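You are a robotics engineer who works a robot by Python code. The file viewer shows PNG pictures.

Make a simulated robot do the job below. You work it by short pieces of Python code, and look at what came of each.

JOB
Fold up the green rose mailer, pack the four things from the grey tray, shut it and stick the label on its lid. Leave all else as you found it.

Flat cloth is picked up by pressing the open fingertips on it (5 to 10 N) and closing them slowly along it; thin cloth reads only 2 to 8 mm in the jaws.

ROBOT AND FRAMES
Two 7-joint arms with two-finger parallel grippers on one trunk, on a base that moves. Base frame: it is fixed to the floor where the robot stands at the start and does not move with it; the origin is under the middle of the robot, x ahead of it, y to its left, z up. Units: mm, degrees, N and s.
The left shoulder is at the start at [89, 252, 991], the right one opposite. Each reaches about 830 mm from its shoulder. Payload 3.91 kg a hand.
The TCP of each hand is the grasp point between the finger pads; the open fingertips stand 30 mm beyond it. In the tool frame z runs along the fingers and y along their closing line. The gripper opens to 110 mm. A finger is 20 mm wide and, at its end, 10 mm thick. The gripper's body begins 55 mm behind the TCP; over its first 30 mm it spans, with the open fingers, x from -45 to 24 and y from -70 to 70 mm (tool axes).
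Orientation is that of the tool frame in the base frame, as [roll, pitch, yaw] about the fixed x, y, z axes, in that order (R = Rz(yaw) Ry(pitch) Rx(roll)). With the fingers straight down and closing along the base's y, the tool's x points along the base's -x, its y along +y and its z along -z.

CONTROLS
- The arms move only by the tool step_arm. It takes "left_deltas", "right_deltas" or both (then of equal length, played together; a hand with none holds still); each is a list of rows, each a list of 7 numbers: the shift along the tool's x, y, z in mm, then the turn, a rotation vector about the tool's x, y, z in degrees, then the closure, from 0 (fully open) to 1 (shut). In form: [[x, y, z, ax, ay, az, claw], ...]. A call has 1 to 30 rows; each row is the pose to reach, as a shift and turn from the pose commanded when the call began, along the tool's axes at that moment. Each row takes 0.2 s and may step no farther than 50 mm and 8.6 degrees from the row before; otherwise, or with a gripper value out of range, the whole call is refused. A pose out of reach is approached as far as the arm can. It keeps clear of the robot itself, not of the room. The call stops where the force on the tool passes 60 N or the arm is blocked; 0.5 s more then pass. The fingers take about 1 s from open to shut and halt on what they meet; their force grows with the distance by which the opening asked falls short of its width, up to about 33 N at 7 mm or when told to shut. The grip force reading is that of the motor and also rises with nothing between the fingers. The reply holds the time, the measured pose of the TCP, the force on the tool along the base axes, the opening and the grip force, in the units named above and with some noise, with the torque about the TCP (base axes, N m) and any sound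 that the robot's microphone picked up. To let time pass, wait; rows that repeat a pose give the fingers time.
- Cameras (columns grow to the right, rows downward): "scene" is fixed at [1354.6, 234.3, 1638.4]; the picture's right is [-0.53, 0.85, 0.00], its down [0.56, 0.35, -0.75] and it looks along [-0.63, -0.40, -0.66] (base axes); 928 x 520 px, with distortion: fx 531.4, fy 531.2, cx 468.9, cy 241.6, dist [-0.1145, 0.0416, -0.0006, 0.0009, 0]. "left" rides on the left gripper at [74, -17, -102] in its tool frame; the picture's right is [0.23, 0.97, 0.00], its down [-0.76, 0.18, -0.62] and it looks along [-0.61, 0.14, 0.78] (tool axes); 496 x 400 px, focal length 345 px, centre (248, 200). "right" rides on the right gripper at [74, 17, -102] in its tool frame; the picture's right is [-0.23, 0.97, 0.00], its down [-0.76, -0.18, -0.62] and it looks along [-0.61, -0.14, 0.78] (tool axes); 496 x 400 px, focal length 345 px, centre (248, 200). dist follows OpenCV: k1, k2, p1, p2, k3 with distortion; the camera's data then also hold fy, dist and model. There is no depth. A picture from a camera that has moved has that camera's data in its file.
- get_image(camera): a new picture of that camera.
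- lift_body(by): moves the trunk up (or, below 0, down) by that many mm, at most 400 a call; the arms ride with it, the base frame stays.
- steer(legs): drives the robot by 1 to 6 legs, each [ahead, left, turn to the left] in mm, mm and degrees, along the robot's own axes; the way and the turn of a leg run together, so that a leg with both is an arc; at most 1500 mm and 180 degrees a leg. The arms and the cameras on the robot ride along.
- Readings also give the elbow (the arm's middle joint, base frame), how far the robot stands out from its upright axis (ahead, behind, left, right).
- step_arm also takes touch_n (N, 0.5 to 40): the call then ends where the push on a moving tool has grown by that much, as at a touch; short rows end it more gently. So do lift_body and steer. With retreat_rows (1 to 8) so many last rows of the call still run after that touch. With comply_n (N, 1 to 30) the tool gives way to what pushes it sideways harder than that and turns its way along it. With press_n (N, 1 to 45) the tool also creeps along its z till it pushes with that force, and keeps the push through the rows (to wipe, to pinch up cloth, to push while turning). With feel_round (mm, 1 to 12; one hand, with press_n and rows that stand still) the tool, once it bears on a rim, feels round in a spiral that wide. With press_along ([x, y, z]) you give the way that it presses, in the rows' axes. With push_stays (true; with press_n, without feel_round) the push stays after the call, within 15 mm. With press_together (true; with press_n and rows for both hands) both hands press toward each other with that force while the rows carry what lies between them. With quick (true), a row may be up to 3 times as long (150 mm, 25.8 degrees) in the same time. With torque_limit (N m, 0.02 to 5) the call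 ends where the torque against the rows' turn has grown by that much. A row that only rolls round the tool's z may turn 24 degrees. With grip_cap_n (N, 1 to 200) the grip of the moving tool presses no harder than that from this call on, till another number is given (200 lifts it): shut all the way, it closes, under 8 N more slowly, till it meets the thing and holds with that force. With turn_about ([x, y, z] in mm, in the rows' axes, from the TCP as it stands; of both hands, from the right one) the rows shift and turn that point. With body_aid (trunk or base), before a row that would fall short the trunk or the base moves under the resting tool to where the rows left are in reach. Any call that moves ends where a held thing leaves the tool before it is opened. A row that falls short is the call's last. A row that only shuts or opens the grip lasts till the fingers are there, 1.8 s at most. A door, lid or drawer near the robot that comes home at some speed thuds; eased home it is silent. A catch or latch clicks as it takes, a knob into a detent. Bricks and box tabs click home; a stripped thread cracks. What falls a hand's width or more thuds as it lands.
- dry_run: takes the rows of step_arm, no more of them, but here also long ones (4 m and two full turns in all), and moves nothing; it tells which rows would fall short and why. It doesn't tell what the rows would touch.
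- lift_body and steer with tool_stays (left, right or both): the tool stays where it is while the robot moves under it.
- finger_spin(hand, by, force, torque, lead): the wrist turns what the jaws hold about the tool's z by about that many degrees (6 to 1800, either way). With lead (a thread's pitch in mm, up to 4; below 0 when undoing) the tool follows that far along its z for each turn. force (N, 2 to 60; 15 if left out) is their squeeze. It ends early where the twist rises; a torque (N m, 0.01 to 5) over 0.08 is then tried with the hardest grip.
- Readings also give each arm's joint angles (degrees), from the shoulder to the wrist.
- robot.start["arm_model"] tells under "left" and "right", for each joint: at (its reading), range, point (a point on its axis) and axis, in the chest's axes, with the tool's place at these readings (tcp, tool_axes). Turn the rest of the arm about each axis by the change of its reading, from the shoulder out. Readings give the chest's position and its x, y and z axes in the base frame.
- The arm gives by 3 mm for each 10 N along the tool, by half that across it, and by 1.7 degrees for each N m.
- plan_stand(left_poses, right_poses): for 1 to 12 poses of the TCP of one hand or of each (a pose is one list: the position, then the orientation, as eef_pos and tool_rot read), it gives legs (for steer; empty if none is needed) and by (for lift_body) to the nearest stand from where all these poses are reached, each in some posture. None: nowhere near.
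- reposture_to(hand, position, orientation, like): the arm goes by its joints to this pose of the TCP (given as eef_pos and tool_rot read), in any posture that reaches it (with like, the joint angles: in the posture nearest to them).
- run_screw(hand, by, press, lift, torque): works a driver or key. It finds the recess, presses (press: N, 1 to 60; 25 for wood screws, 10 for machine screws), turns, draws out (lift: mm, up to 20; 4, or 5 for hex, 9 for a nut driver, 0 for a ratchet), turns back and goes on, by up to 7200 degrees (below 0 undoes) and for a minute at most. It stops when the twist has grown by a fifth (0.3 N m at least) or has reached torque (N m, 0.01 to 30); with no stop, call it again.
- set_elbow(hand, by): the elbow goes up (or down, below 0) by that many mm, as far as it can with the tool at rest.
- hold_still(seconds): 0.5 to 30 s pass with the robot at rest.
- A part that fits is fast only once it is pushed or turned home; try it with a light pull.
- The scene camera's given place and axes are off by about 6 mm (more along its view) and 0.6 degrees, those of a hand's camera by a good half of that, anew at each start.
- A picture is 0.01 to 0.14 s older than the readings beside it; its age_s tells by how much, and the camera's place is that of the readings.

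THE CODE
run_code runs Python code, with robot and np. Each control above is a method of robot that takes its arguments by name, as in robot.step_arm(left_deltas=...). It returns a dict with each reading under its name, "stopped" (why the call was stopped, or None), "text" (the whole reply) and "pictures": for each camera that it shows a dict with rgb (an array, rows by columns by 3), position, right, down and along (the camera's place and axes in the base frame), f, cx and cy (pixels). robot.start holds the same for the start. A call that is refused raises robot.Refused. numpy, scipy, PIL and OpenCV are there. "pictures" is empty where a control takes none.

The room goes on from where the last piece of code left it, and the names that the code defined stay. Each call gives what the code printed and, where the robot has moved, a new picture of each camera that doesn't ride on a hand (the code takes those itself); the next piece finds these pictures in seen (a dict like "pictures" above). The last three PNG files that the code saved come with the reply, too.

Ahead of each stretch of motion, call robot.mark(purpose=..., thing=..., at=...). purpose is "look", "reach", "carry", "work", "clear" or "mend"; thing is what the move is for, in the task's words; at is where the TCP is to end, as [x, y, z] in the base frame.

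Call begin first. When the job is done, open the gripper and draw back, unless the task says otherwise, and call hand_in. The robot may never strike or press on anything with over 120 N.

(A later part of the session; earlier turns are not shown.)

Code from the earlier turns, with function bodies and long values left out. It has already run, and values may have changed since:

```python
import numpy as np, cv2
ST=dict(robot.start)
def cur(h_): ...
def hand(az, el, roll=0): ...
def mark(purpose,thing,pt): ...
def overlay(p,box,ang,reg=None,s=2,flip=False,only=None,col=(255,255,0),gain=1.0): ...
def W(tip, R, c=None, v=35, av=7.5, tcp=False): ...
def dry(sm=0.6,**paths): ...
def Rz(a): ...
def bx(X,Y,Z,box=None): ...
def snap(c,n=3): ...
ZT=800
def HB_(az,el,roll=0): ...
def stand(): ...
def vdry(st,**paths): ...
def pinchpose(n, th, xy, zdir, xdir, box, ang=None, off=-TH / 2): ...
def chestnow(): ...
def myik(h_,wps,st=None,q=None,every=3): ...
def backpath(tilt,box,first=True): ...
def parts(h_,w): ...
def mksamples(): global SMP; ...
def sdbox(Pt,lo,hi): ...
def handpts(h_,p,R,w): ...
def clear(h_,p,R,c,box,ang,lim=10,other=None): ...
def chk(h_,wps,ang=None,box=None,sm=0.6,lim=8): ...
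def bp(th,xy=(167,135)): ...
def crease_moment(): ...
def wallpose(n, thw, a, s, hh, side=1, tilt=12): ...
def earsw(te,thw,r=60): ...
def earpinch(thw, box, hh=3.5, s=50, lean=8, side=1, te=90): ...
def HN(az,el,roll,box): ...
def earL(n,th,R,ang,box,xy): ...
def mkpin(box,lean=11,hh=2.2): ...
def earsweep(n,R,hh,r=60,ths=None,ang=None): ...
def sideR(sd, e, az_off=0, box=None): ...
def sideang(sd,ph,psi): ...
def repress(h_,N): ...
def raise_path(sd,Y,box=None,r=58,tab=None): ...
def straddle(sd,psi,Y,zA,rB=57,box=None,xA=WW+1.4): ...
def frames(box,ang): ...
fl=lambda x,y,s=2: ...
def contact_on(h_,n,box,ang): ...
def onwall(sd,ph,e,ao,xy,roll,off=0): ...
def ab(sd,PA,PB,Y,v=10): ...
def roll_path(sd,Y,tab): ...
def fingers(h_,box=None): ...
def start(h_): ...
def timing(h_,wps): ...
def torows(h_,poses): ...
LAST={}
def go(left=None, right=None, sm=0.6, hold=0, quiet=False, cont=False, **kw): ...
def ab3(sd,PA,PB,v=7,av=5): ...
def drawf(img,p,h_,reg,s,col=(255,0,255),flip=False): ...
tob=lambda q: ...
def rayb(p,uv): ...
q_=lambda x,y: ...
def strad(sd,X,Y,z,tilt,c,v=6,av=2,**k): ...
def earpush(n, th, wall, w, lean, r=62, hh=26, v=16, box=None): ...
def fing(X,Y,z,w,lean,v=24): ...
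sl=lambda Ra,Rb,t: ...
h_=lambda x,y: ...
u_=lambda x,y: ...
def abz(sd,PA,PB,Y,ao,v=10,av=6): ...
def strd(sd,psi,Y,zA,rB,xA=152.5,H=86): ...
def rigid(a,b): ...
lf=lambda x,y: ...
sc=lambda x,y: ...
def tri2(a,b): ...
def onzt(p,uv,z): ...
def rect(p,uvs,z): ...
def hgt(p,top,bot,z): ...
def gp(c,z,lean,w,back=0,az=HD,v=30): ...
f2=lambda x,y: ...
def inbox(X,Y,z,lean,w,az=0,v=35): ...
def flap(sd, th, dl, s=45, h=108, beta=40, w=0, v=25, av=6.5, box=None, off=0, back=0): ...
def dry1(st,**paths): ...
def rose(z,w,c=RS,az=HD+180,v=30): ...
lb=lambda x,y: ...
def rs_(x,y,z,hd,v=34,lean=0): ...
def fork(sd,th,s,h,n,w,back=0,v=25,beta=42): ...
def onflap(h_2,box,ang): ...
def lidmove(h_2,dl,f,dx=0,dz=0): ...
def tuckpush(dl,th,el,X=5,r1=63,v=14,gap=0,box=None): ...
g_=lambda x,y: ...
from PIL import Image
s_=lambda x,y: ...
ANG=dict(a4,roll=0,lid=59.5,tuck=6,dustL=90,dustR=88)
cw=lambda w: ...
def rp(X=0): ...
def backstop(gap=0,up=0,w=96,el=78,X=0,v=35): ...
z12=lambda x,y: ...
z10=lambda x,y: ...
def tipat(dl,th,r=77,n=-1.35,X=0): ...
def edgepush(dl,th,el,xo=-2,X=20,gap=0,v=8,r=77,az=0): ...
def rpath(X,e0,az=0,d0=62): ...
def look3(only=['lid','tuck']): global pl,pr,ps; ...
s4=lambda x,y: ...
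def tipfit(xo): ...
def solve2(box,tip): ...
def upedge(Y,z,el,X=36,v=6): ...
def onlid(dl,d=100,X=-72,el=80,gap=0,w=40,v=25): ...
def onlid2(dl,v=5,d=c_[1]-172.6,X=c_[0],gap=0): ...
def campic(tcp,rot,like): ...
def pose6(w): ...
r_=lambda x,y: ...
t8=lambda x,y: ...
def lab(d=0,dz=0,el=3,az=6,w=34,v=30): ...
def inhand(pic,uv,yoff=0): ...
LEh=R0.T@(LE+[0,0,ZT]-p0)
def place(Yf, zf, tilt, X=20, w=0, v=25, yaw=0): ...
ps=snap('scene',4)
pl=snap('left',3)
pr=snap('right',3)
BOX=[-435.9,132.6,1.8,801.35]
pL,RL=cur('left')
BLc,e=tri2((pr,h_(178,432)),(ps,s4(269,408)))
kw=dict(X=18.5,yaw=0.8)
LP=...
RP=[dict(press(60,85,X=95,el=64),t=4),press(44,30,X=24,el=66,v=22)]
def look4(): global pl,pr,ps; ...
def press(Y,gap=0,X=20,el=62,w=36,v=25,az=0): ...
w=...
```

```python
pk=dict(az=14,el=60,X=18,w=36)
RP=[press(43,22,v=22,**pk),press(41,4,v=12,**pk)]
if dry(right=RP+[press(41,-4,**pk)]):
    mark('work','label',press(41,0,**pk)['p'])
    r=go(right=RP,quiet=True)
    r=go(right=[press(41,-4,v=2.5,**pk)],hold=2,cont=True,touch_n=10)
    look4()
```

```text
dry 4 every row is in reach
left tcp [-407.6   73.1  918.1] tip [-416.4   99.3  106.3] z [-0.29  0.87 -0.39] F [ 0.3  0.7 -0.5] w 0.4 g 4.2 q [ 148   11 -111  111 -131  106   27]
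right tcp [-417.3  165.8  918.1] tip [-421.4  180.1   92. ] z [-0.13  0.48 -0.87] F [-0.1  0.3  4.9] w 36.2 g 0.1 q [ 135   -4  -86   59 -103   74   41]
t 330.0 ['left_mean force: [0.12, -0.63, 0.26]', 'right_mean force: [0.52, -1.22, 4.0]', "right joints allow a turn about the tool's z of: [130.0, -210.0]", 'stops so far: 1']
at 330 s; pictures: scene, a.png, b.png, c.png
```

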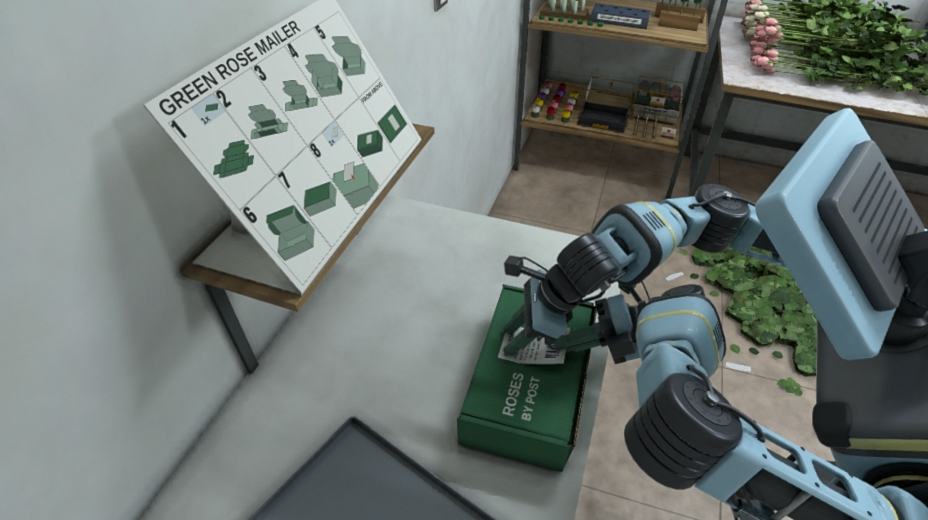

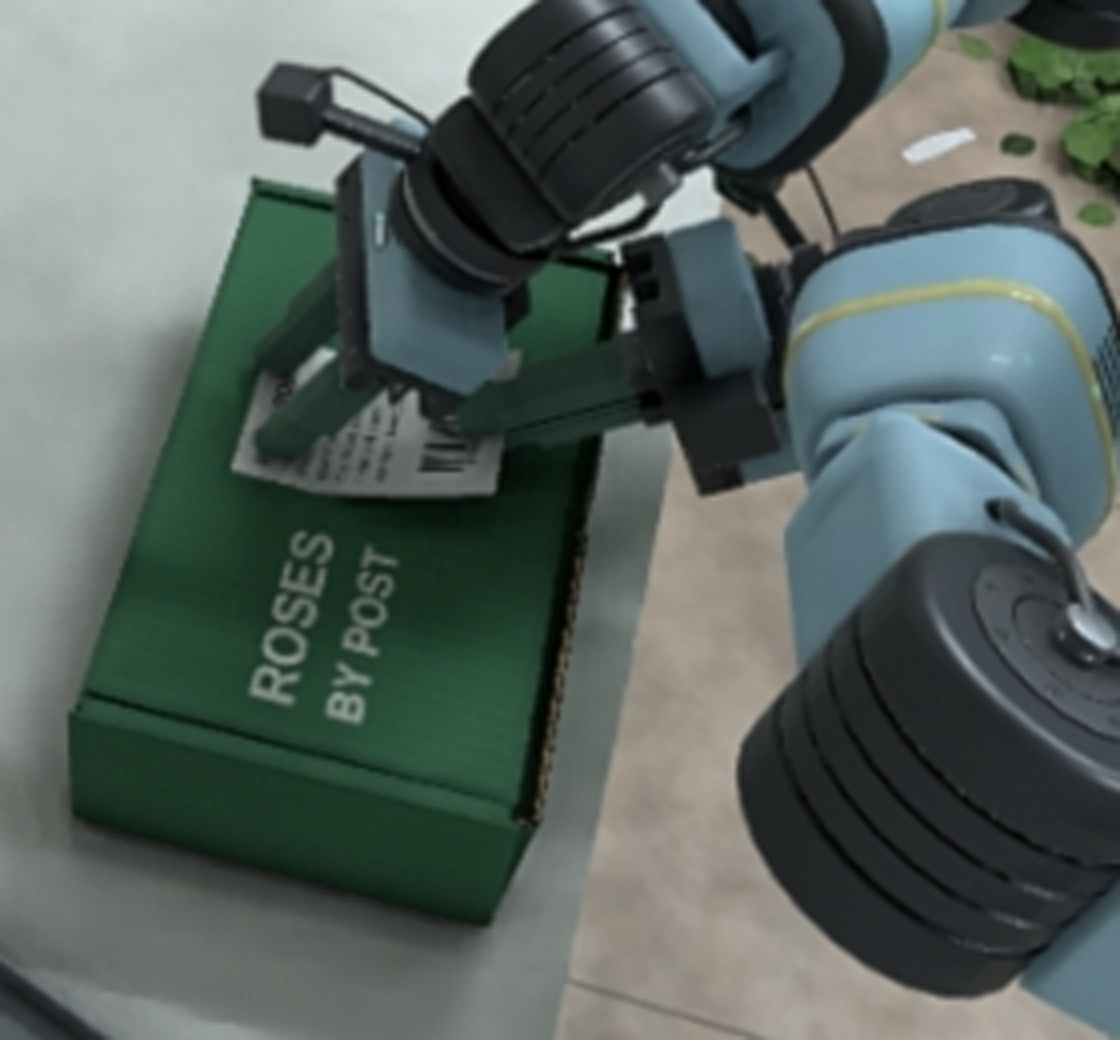

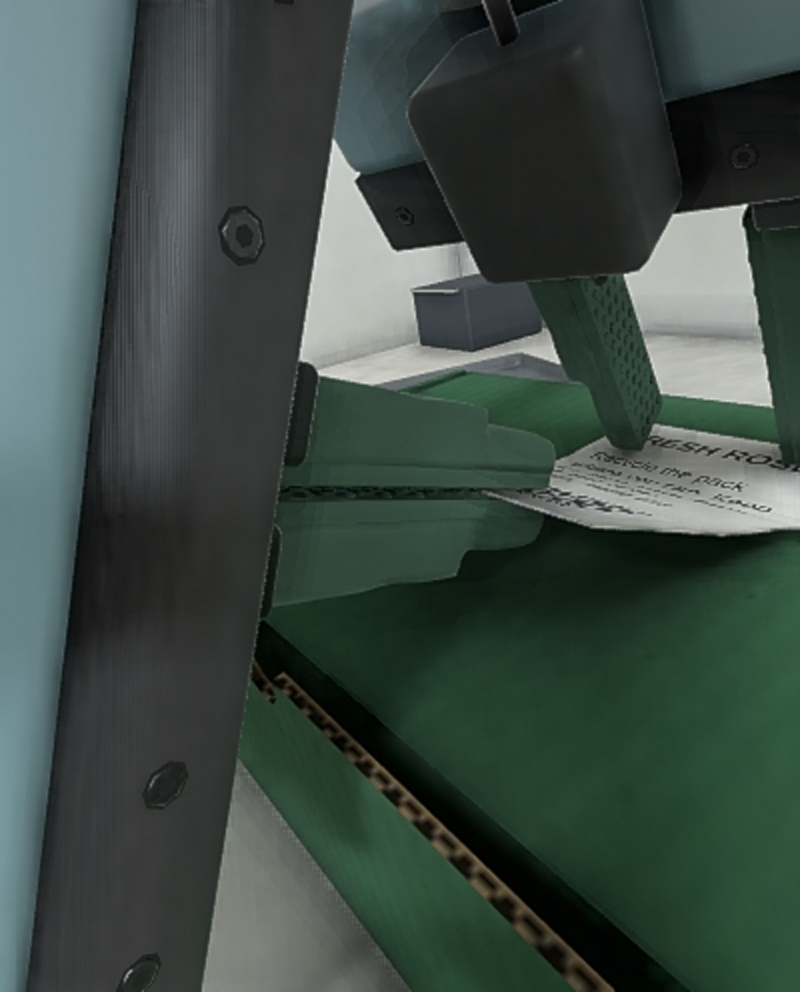

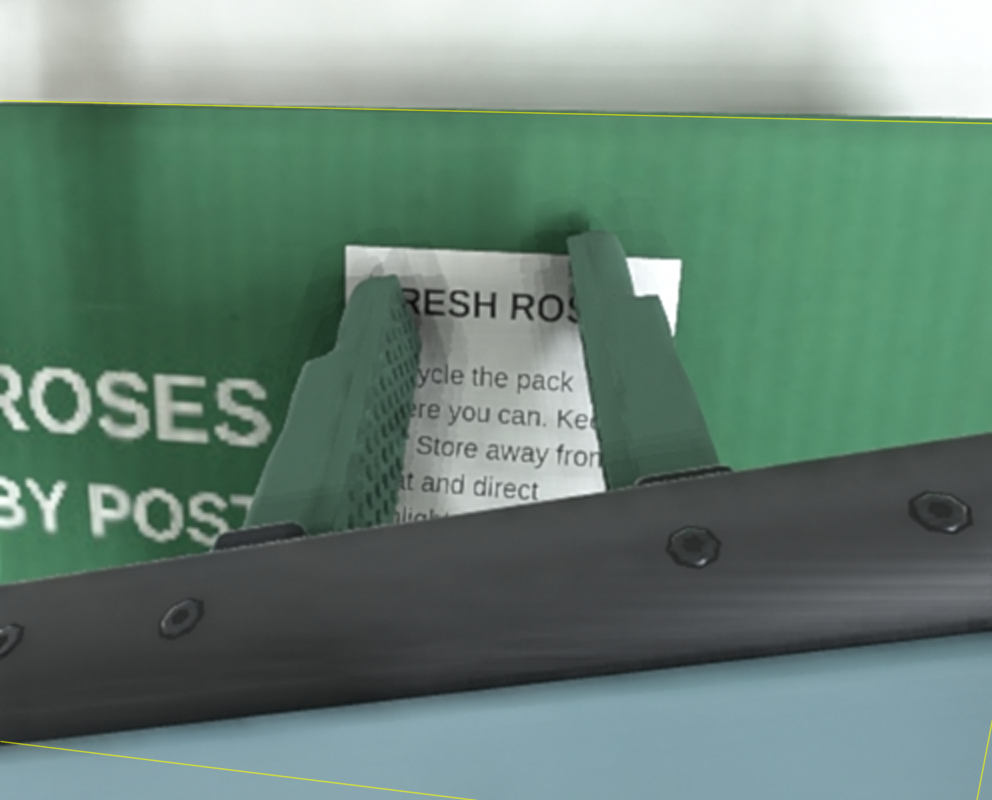

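```python
LAST['left']=cur('left')
pL,RL=cur('left');tipL=pL+30*RL[:,2]-[0,0,ZT]
LP=[dict(place(-55,109,24,**kw),t=2),place(-55,111,24,w=9,v=2,**kw),place(-86,117,24,w=9,v=11,**kw),
    W(tipL+[-45,-62,20],hand(14,28,86),cw(24),v=22),W([-640,10,190],hand(8,50,55),cw(70),v=40)]
chk('left',LP,lim=14)
RP=[press(41,-7.5,v=2,**pk),dict(press(41,-7.5,**pk),t=20)]
RP[-1]['t']=float(timing('left',LP)[0][-1]-2.5)
if dry(left=LP):
    mark('clear','label',LP[-1]['p'])
    r=go(left=LP,right=RP,hold=2,cont=True)
    look4()
```

```text
0 [ 18. -35. 104.] {'fing:lid': 9}
1 [ 17. -36. 102.] {'fing:lid': 8}
2 [ 17. -38. 103.] {'fing:lid': 4}
3 [ 17. -46. 104.] {'fing:lid': 6}
4 [ 17. -56. 107.] {'fing:front': 14, 'fing:lid': 8, 'fing:tuck': 12}
5 [ 14. -66. 109.] {'fing:lid': 11}
dry 14 every row is in reach
left tcp [-638.1   -7.5 1012.7] tip [-640.8   11.6  189.7] z [-0.09  0.64 -0.77] F [ 0.6 -0.2 -0.1] w 70.0 g 0.0 q [154  64 -84 134 -99 100  27]
right tcp [-417.3  165.2  917.9] tip [-421.3  179.6   91.9] z [-0.13  0.48 -0.87] F [-1.  -1.7 10.2] w 35.9 g 0.0 q [ 135   -4  -86   59 -103   74   41]
t 334.3 ['left_mean force: [0.22, 0.0, -0.01]', 'right_mean force: [-0.06, 1.52, 10.37]', "left joints allow a turn about the tool's z of: [200.0, -140.0]", "right joints allow a turn about the tool's z of: [130.0, -210.0]", 'stops so far: 1']
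at 334 s; pictures: scene, a.png, b.png, c.png
```

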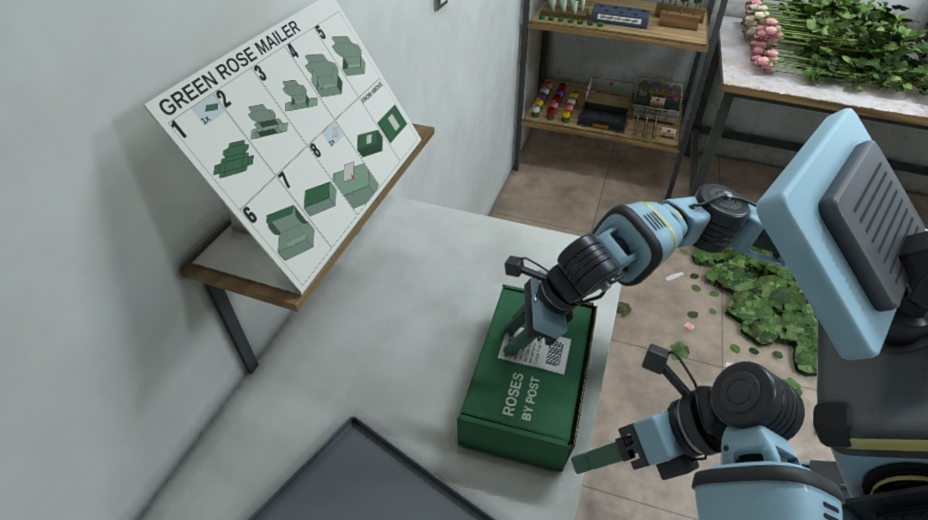

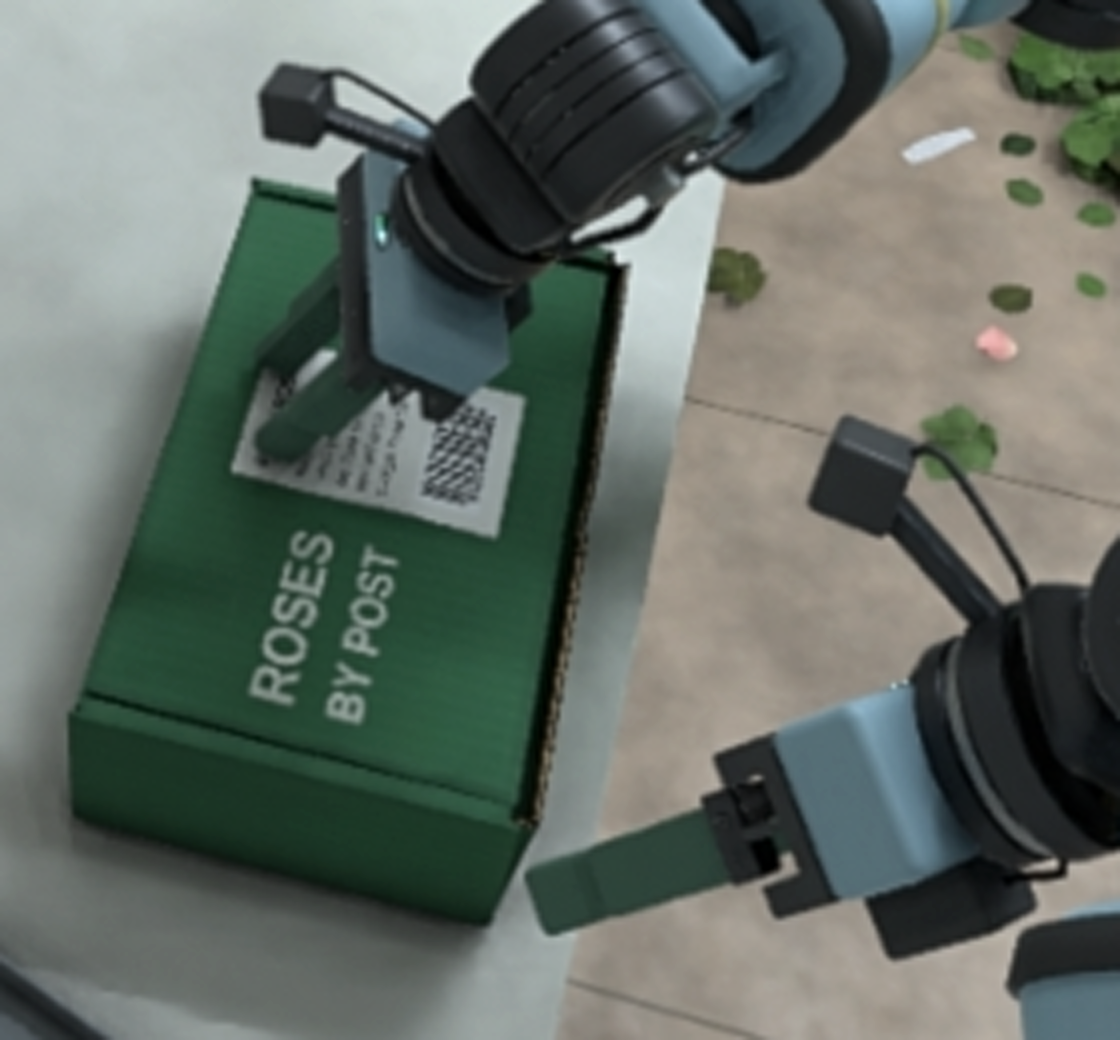

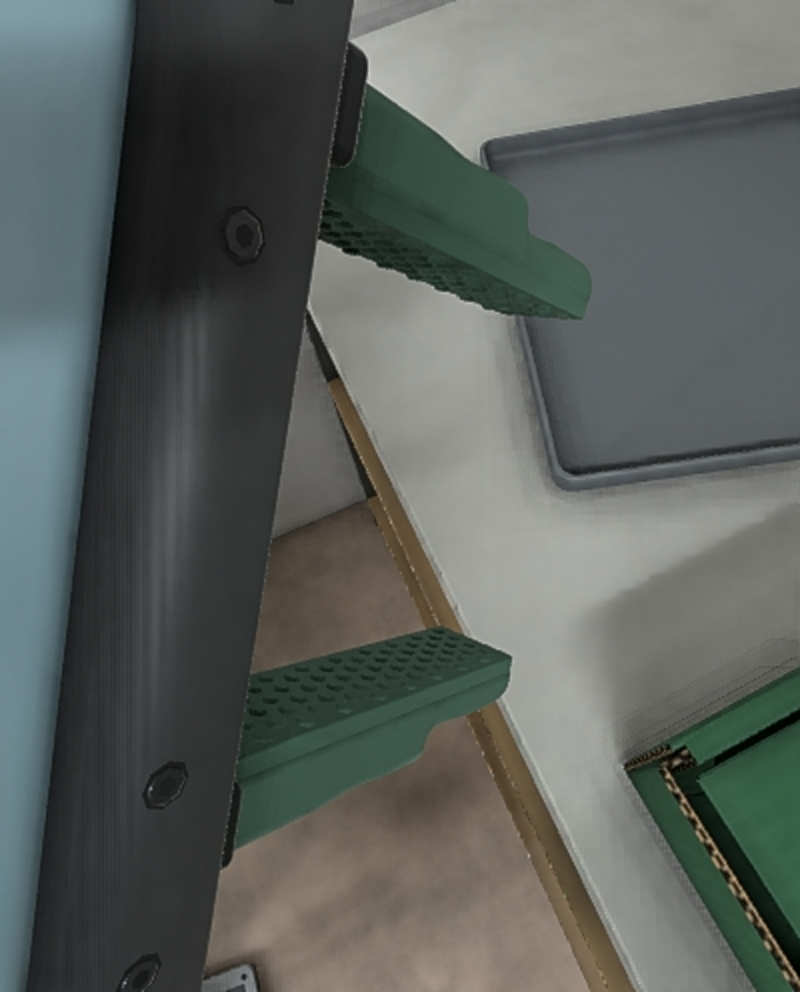

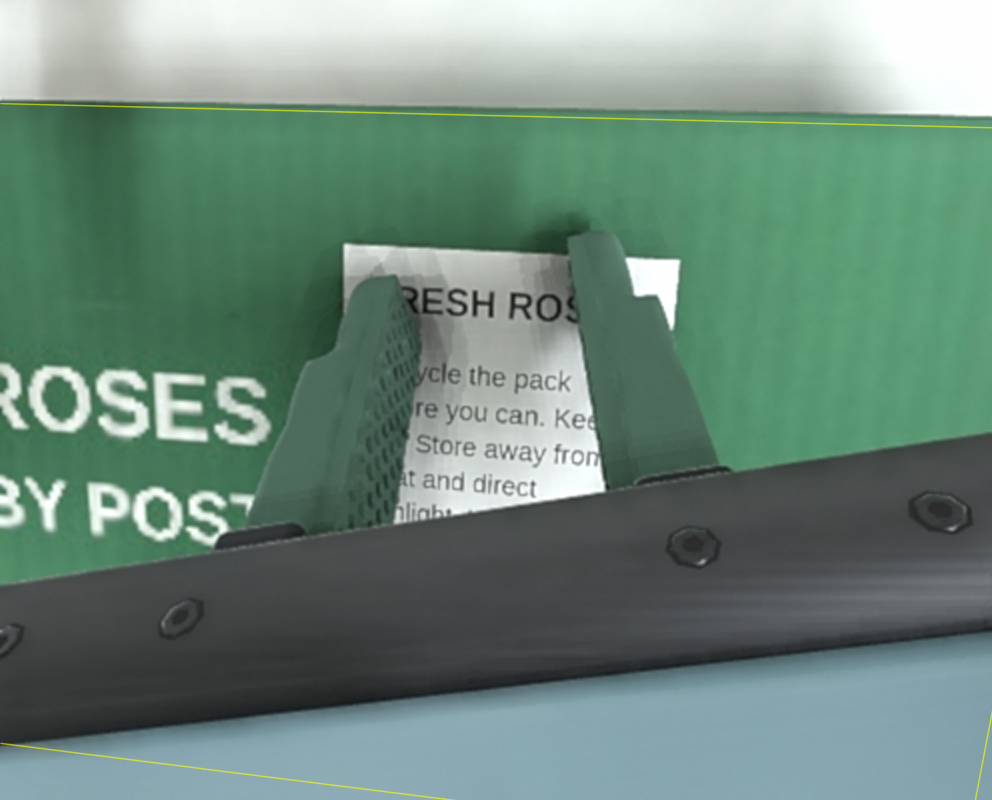

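```python
pk2=dict(az=9,el=62,X=18,w=36);pk3=dict(az=4,el=64,X=18,w=36)
RP=[press(41,7,v=7,**pk),press(20,11,v=14,**pk2),press(0,5,v=12,**pk2),press(0,-7,v=4,**pk2)]
RQ=[press(0,7,v=7,**pk2),press(-20,11,v=14,**pk3),press(-40,5,v=12,**pk3),press(-40,-6.5,v=4,**pk3)]
if dry(right=RP+RQ):
    mark('work','label',press(0,0,**pk2)['p'])
    r=go(right=RP,hold=3,cont=True)
    Fz=ST['right_mean force'][2] if 'right_mean force' in ST else 0
    if not r['stopped'] and 5<Fz<18:
        mark('work','label',press(-40,0,**pk3)['p'])
        r=go(right=RQ,hold=3,cont=True)
    look4()
```

```text
dry 16 every row is in reach
left tcp [-638.2   -7.  1011.1] tip [-640.9   12.   188.1] z [-0.09  0.64 -0.77] F [ 0.2 -0.4  0.2] w 70.0 g 0.0 q [154  64 -84 134 -99 100  27]
right tcp [-415.9  126.4  917.5] tip [-418.4  140.2   91. ] z [-0.09  0.46 -0.88] F [0.7 1.4 7.9] w 35.9 g 0.0 q [ 136   -1  -87   70 -104   79   54]
t 336.8 ['left_mean force: [0.02, 0.2, -0.05]', 'right_mean force: [-0.51, -0.75, 7.88]', "right joints allow a turn about the tool's z of: [120.0, -220.0]", 'stops so far: 1']
left tcp [-638.4   -6.8 1011. ] tip [-641.    12.3  188. ] z [-0.09  0.64 -0.77] F [-0.3  0.4  0.5] w 70.0 g 0.0 q [154  64 -84 134 -99 100  27]
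right tcp [-414.8   88.   915.7] tip [-416.1  101.1   88.7] z [-0.04  0.43 -0.9 ] F [0.  0.5 4.3] w 35.9 g 0.7 q [ 137    1  -87   79 -103   84   65]
t 339.1 ['left_mean force: [0.17, 0.17, -0.12]', 'right_mean force: [0.57, 0.28, 2.88]', "right joints allow a turn about the tool's z of: [110.0, -230.0]", 'stops so far: 1']
at 339 s; pictures: scene, a.png, b.png, c.png
```

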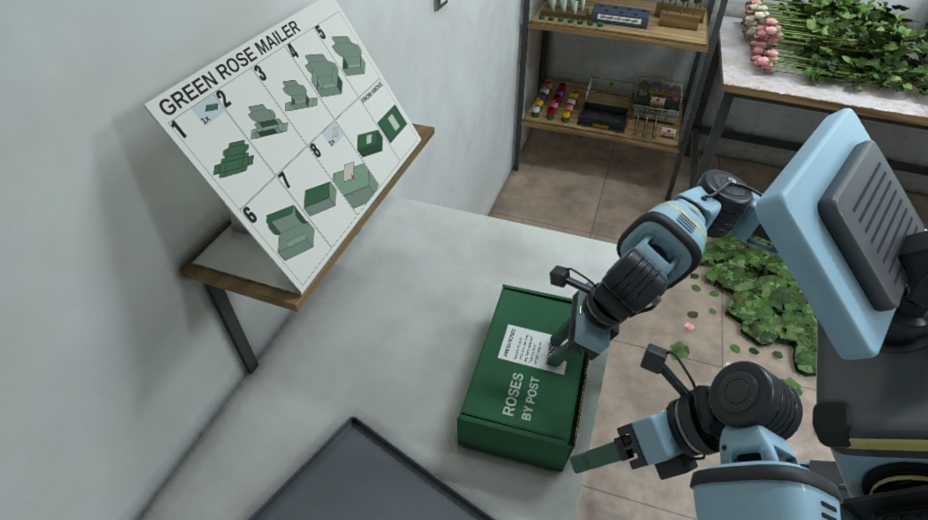

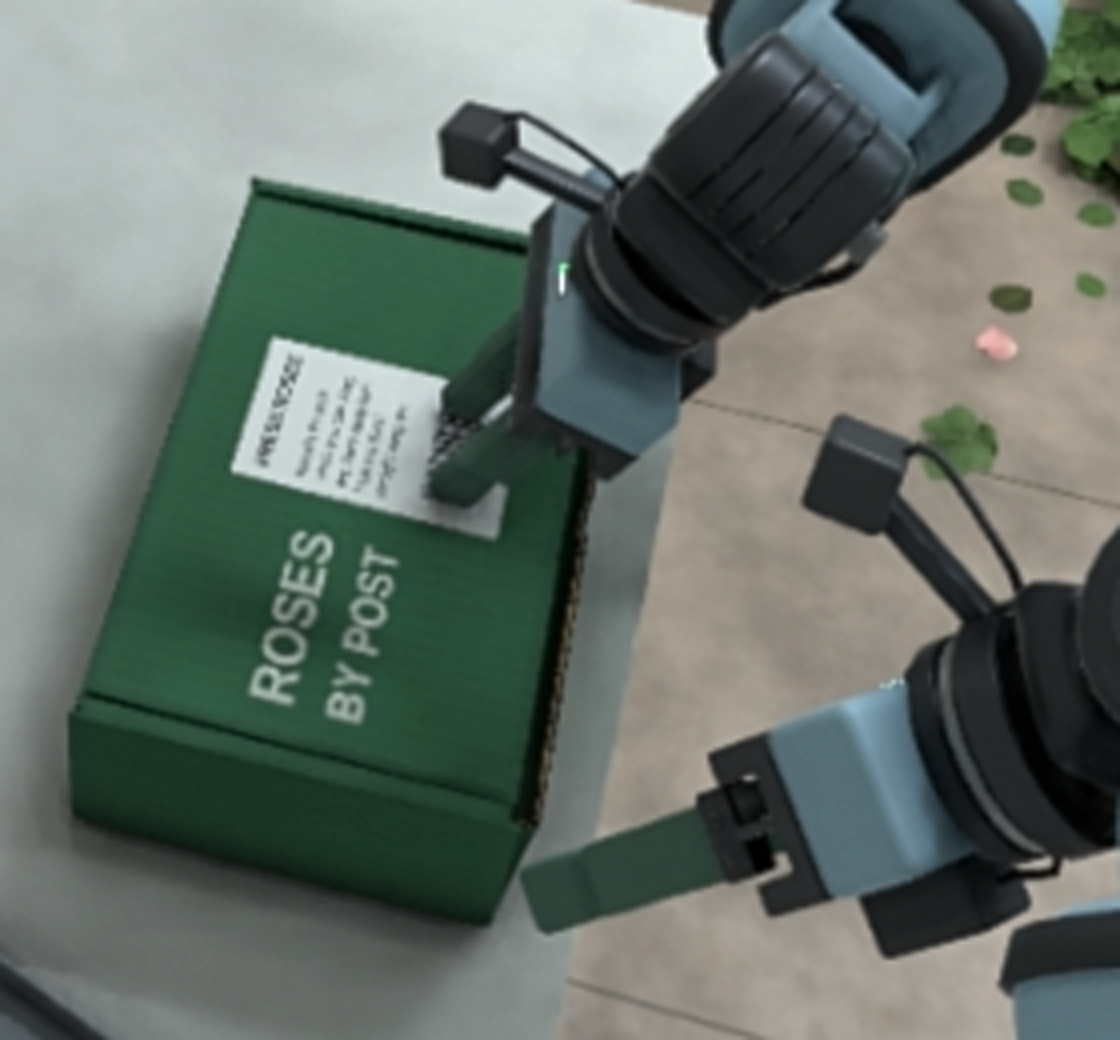

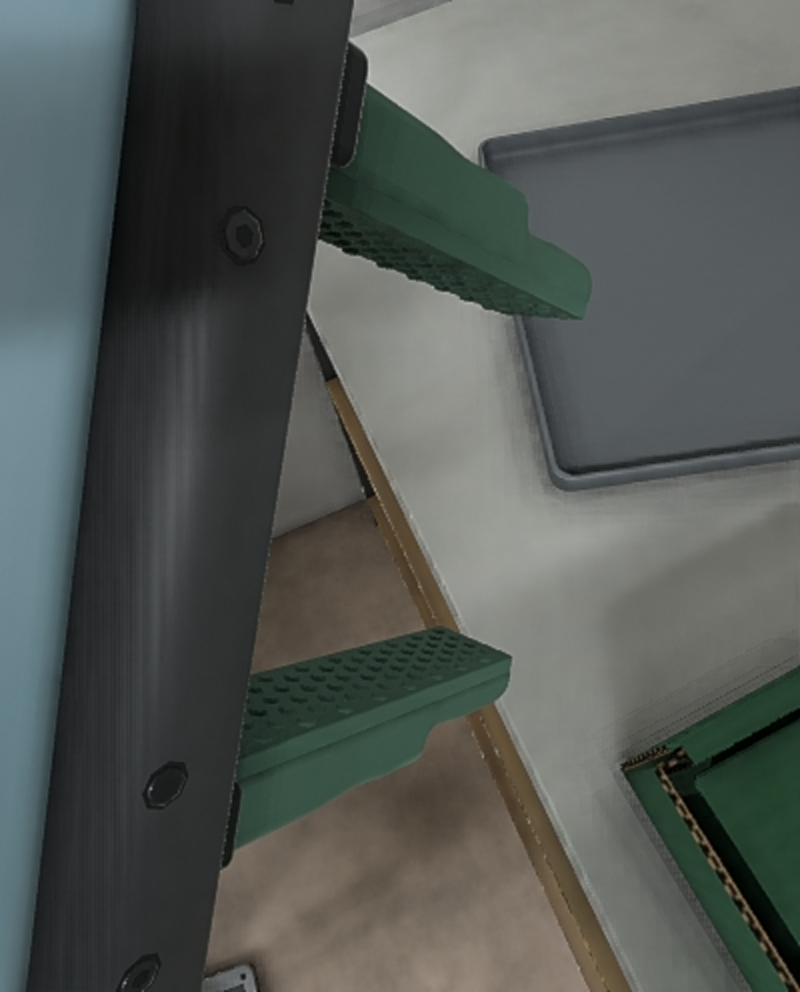

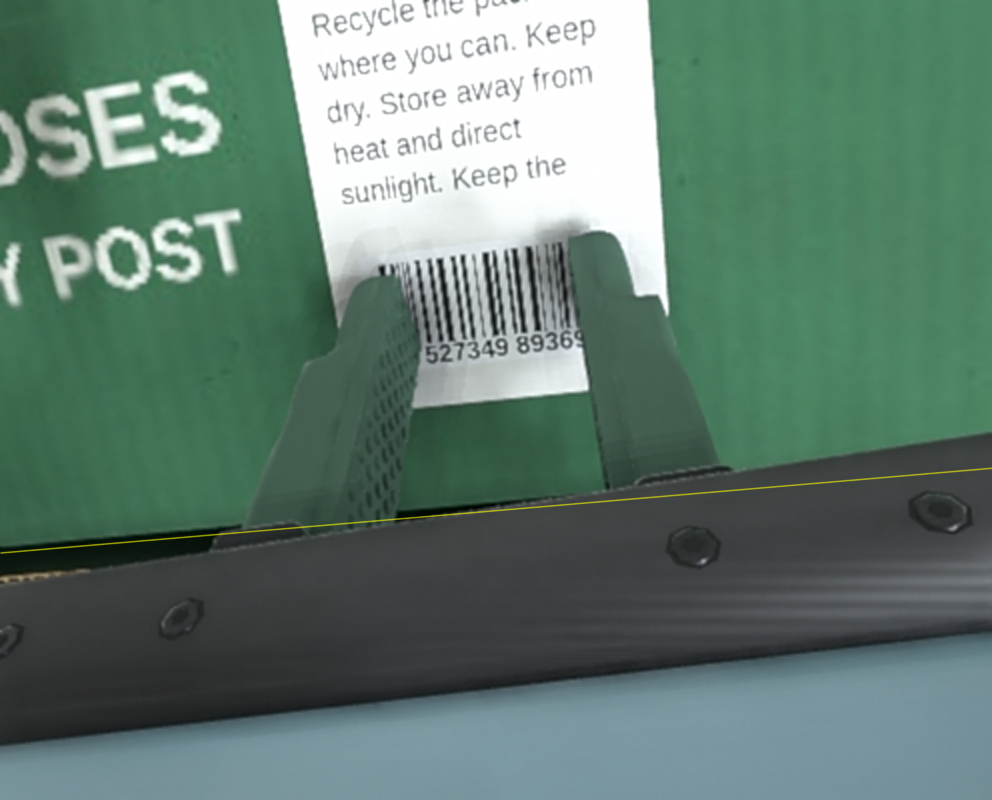

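```python
mark('work','label',press(-40,-2,**pk3)['p'])
r=go(right=[press(-40,-11,v=2,**pk3)],hold=3,cont=True,touch_n=8)
```

```text
left tcp [-638.5   -7.3 1011.1] tip [-641.1   11.8  188.1] z [-0.09  0.64 -0.77] F [-0.3 -0.1 -0.1] w 70.0 g 0.0 q [154  64 -84 134 -99 100  27]
right tcp [-414.7   87.9  915.6] tip [-416.1  101.1   88.7] z [-0.05  0.44 -0.9 ] F [-1.2  2.  10.6] w 35.9 g 0.2 q [ 137    1  -87   79 -104   84   65]
t 340.5 ['left_mean force: [0.07, 0.13, 0.07]', 'right_mean force: [1.74, -0.32, 11.38]', "right joints allow a turn about the tool's z of: [110.0, -230.0]", 'stops so far: 1']
at 341 s; pictures: scene
```

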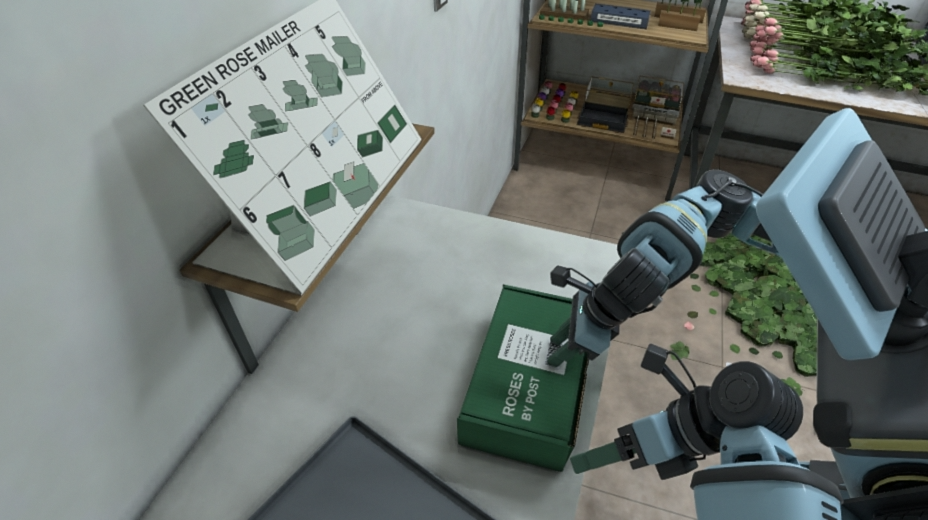

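```python
LAST['left']=cur('left')
RP=[press(-40,10,v=9,**pk3),W(bx(55,-65,150),hand(4,60),cw(60),v=30),W([-290,20,235],hand(4,52),0.0,v=35)]
pL,RL=cur('left');LP=[dict(p=pL+[-15,-15,45],R=RL,c=0.0,v=9,av=5)]
if dry(left=LP,right=RP):
    mark('clear','green rose mailer',RP[-1]['p'])
    r=go(left=LP,right=RP,hold=2,cont=True,grip_cap_n=200)
    look4()
```

```text
dry 8 every row is in reach
left tcp [-653.5  -22.9 1056.7] tip [-656.1   -3.8  233.7] z [-0.09  0.64 -0.77] F [-0.1 -0.3 -0.5] w 110.0 g 0.0 q [159  65 -79 131 -93 105  23]
right tcp [-288.2    3.7 1063.8] tip [-289.6   21.9  240. ] z [-0.05  0.61 -0.79] F [0.  0.2 0. ] w 109.9 g 0.0 q [151  25 -77 107 -98  93  70]
t 343.3 ['left_mean force: [0.16, 0.24, 0.1]', 'right_mean force: [0.23, -0.15, -0.05]', "left joints allow a turn about the tool's z of: [190.0, -150.0]", "right joints allow a turn about the tool's z of: [100.0, -240.0]", 'stops so far: 1']
at 343 s; pictures: scene, a.png, b.png, c.png
```

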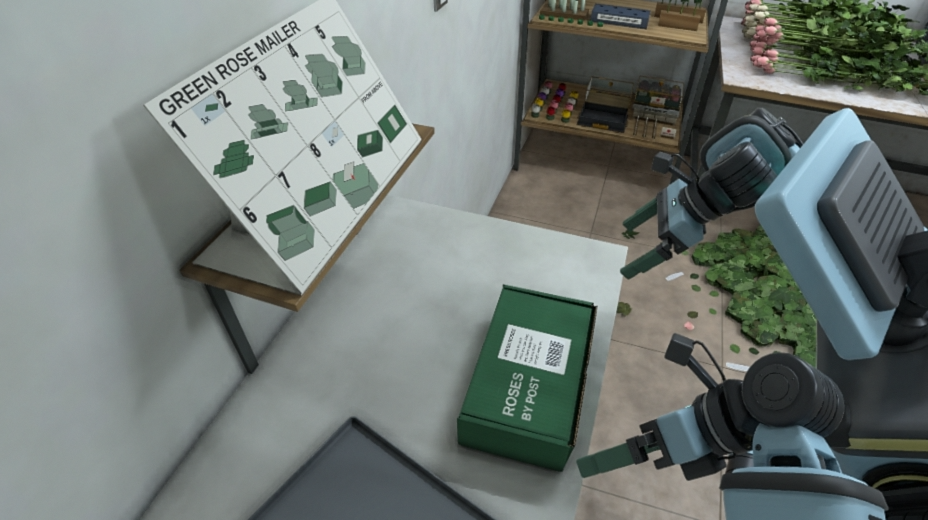

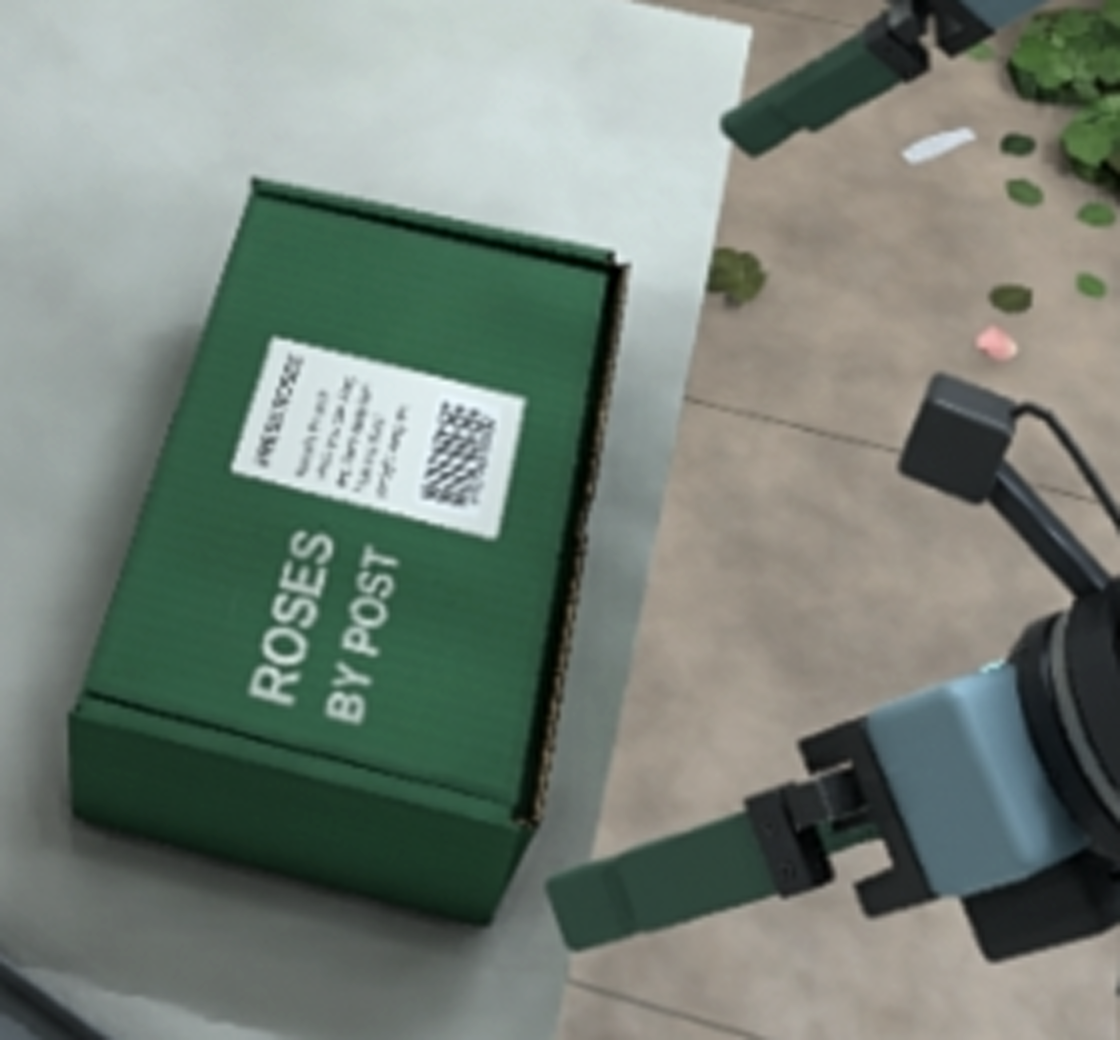

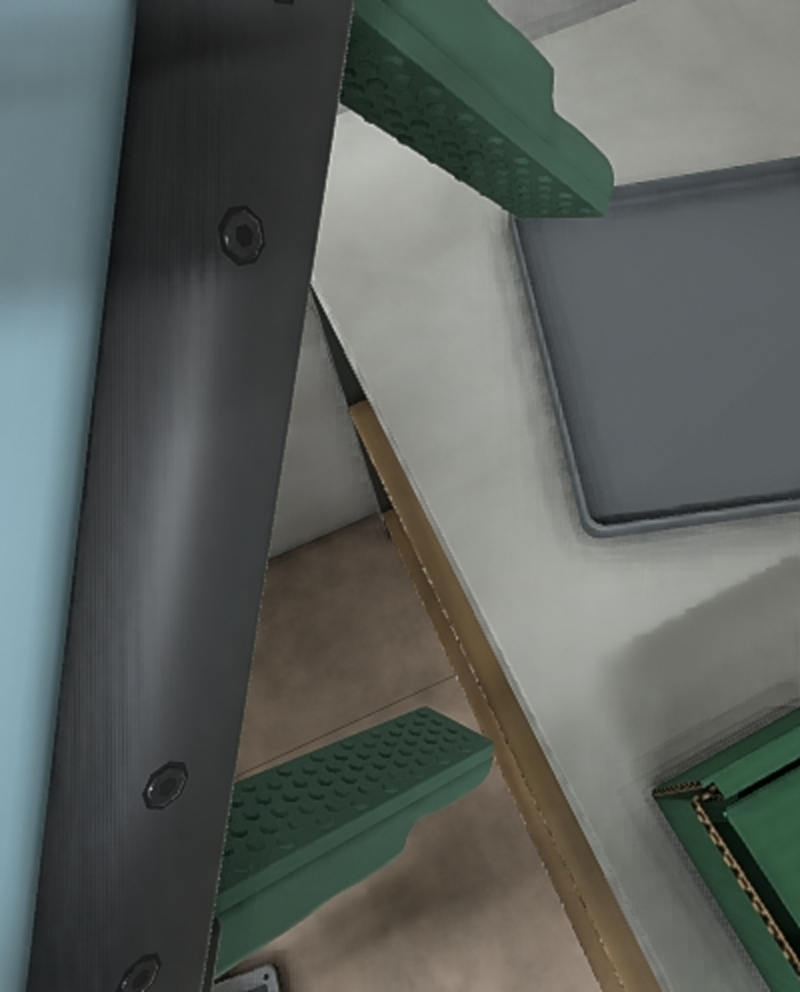

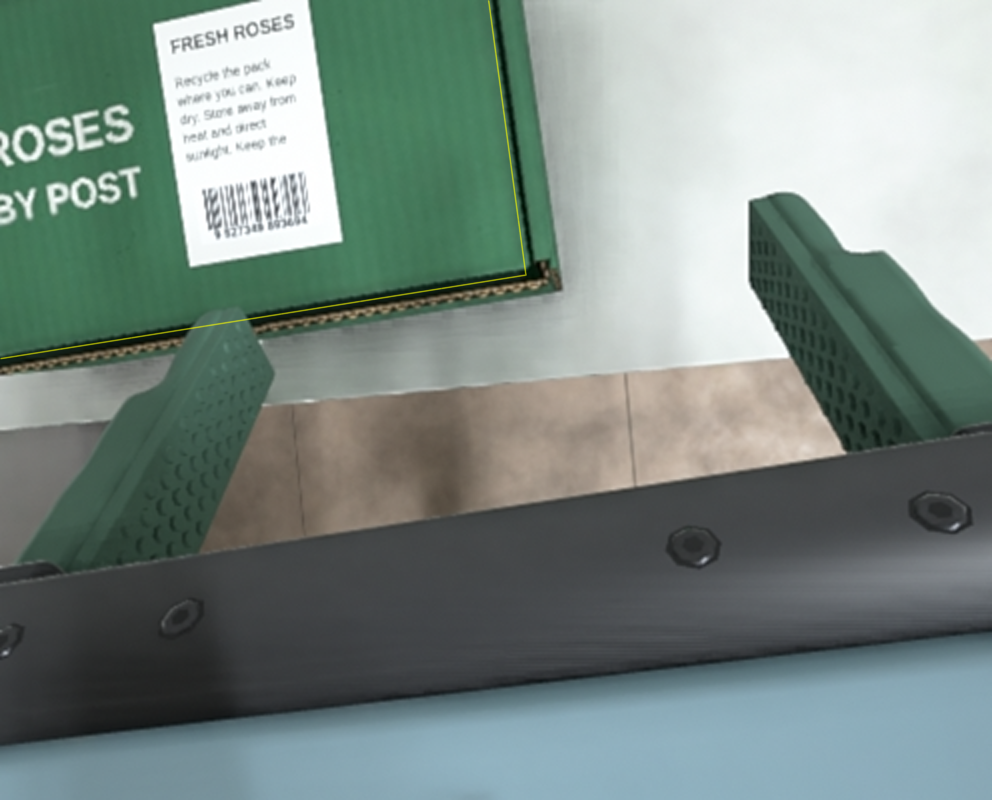

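```python
for k,a,b in [('BL',(153,23),(231,471)),('FL',(190,267),(498,539)),('FR',(343,241),(525,397))]:
    q,e=tri2((pr,h_(*a)),(ps,s4(*b)));print(k,tob(q+[0,0,ZT]),e)
print('tray',onzt(ps,(353,418),18),onzt(pl,r_(590,535),18))
import time;p0_=ps;robot.hold_still(seconds=3);p1_=snap('scene',4)
d=np.abs(cv2.GaussianBlur(p1_['rgb'].astype(np.float32)-p0_['rgb'].astype(np.float32),(5,5),0))[280:470,455:600];print('change',d.mean().round(2),d.max().round(1))
```

```text
BL [-20.9  56.2  89.8] 1.2
FL [-21.3 -58.7  86.9] 1.3
FR [ 55.4 -58.6  87. ] 0.3
tray [-609.2  396.6   18. ] [-700.    77.2   18. ]
change 0.2 1.1
at 346 s; pictures: scene
```

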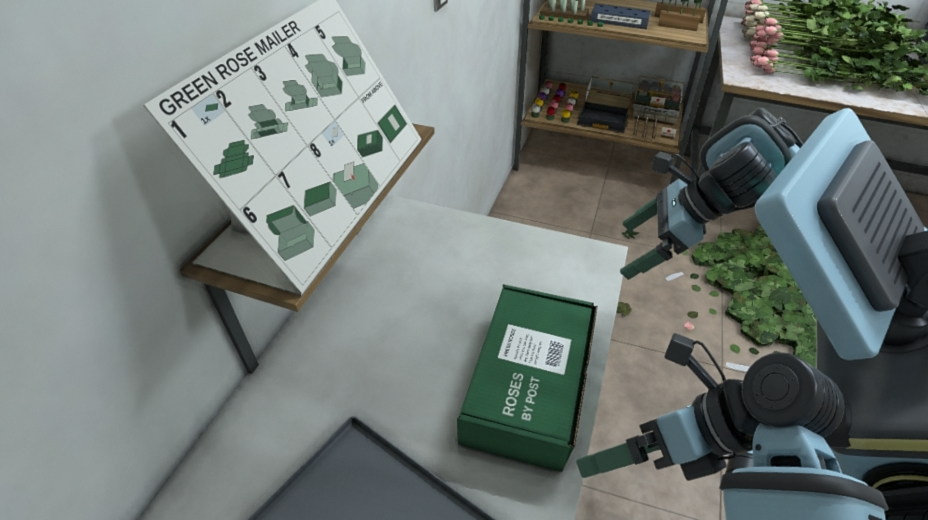

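Request:
hand_in()

```text
Handed in.
```

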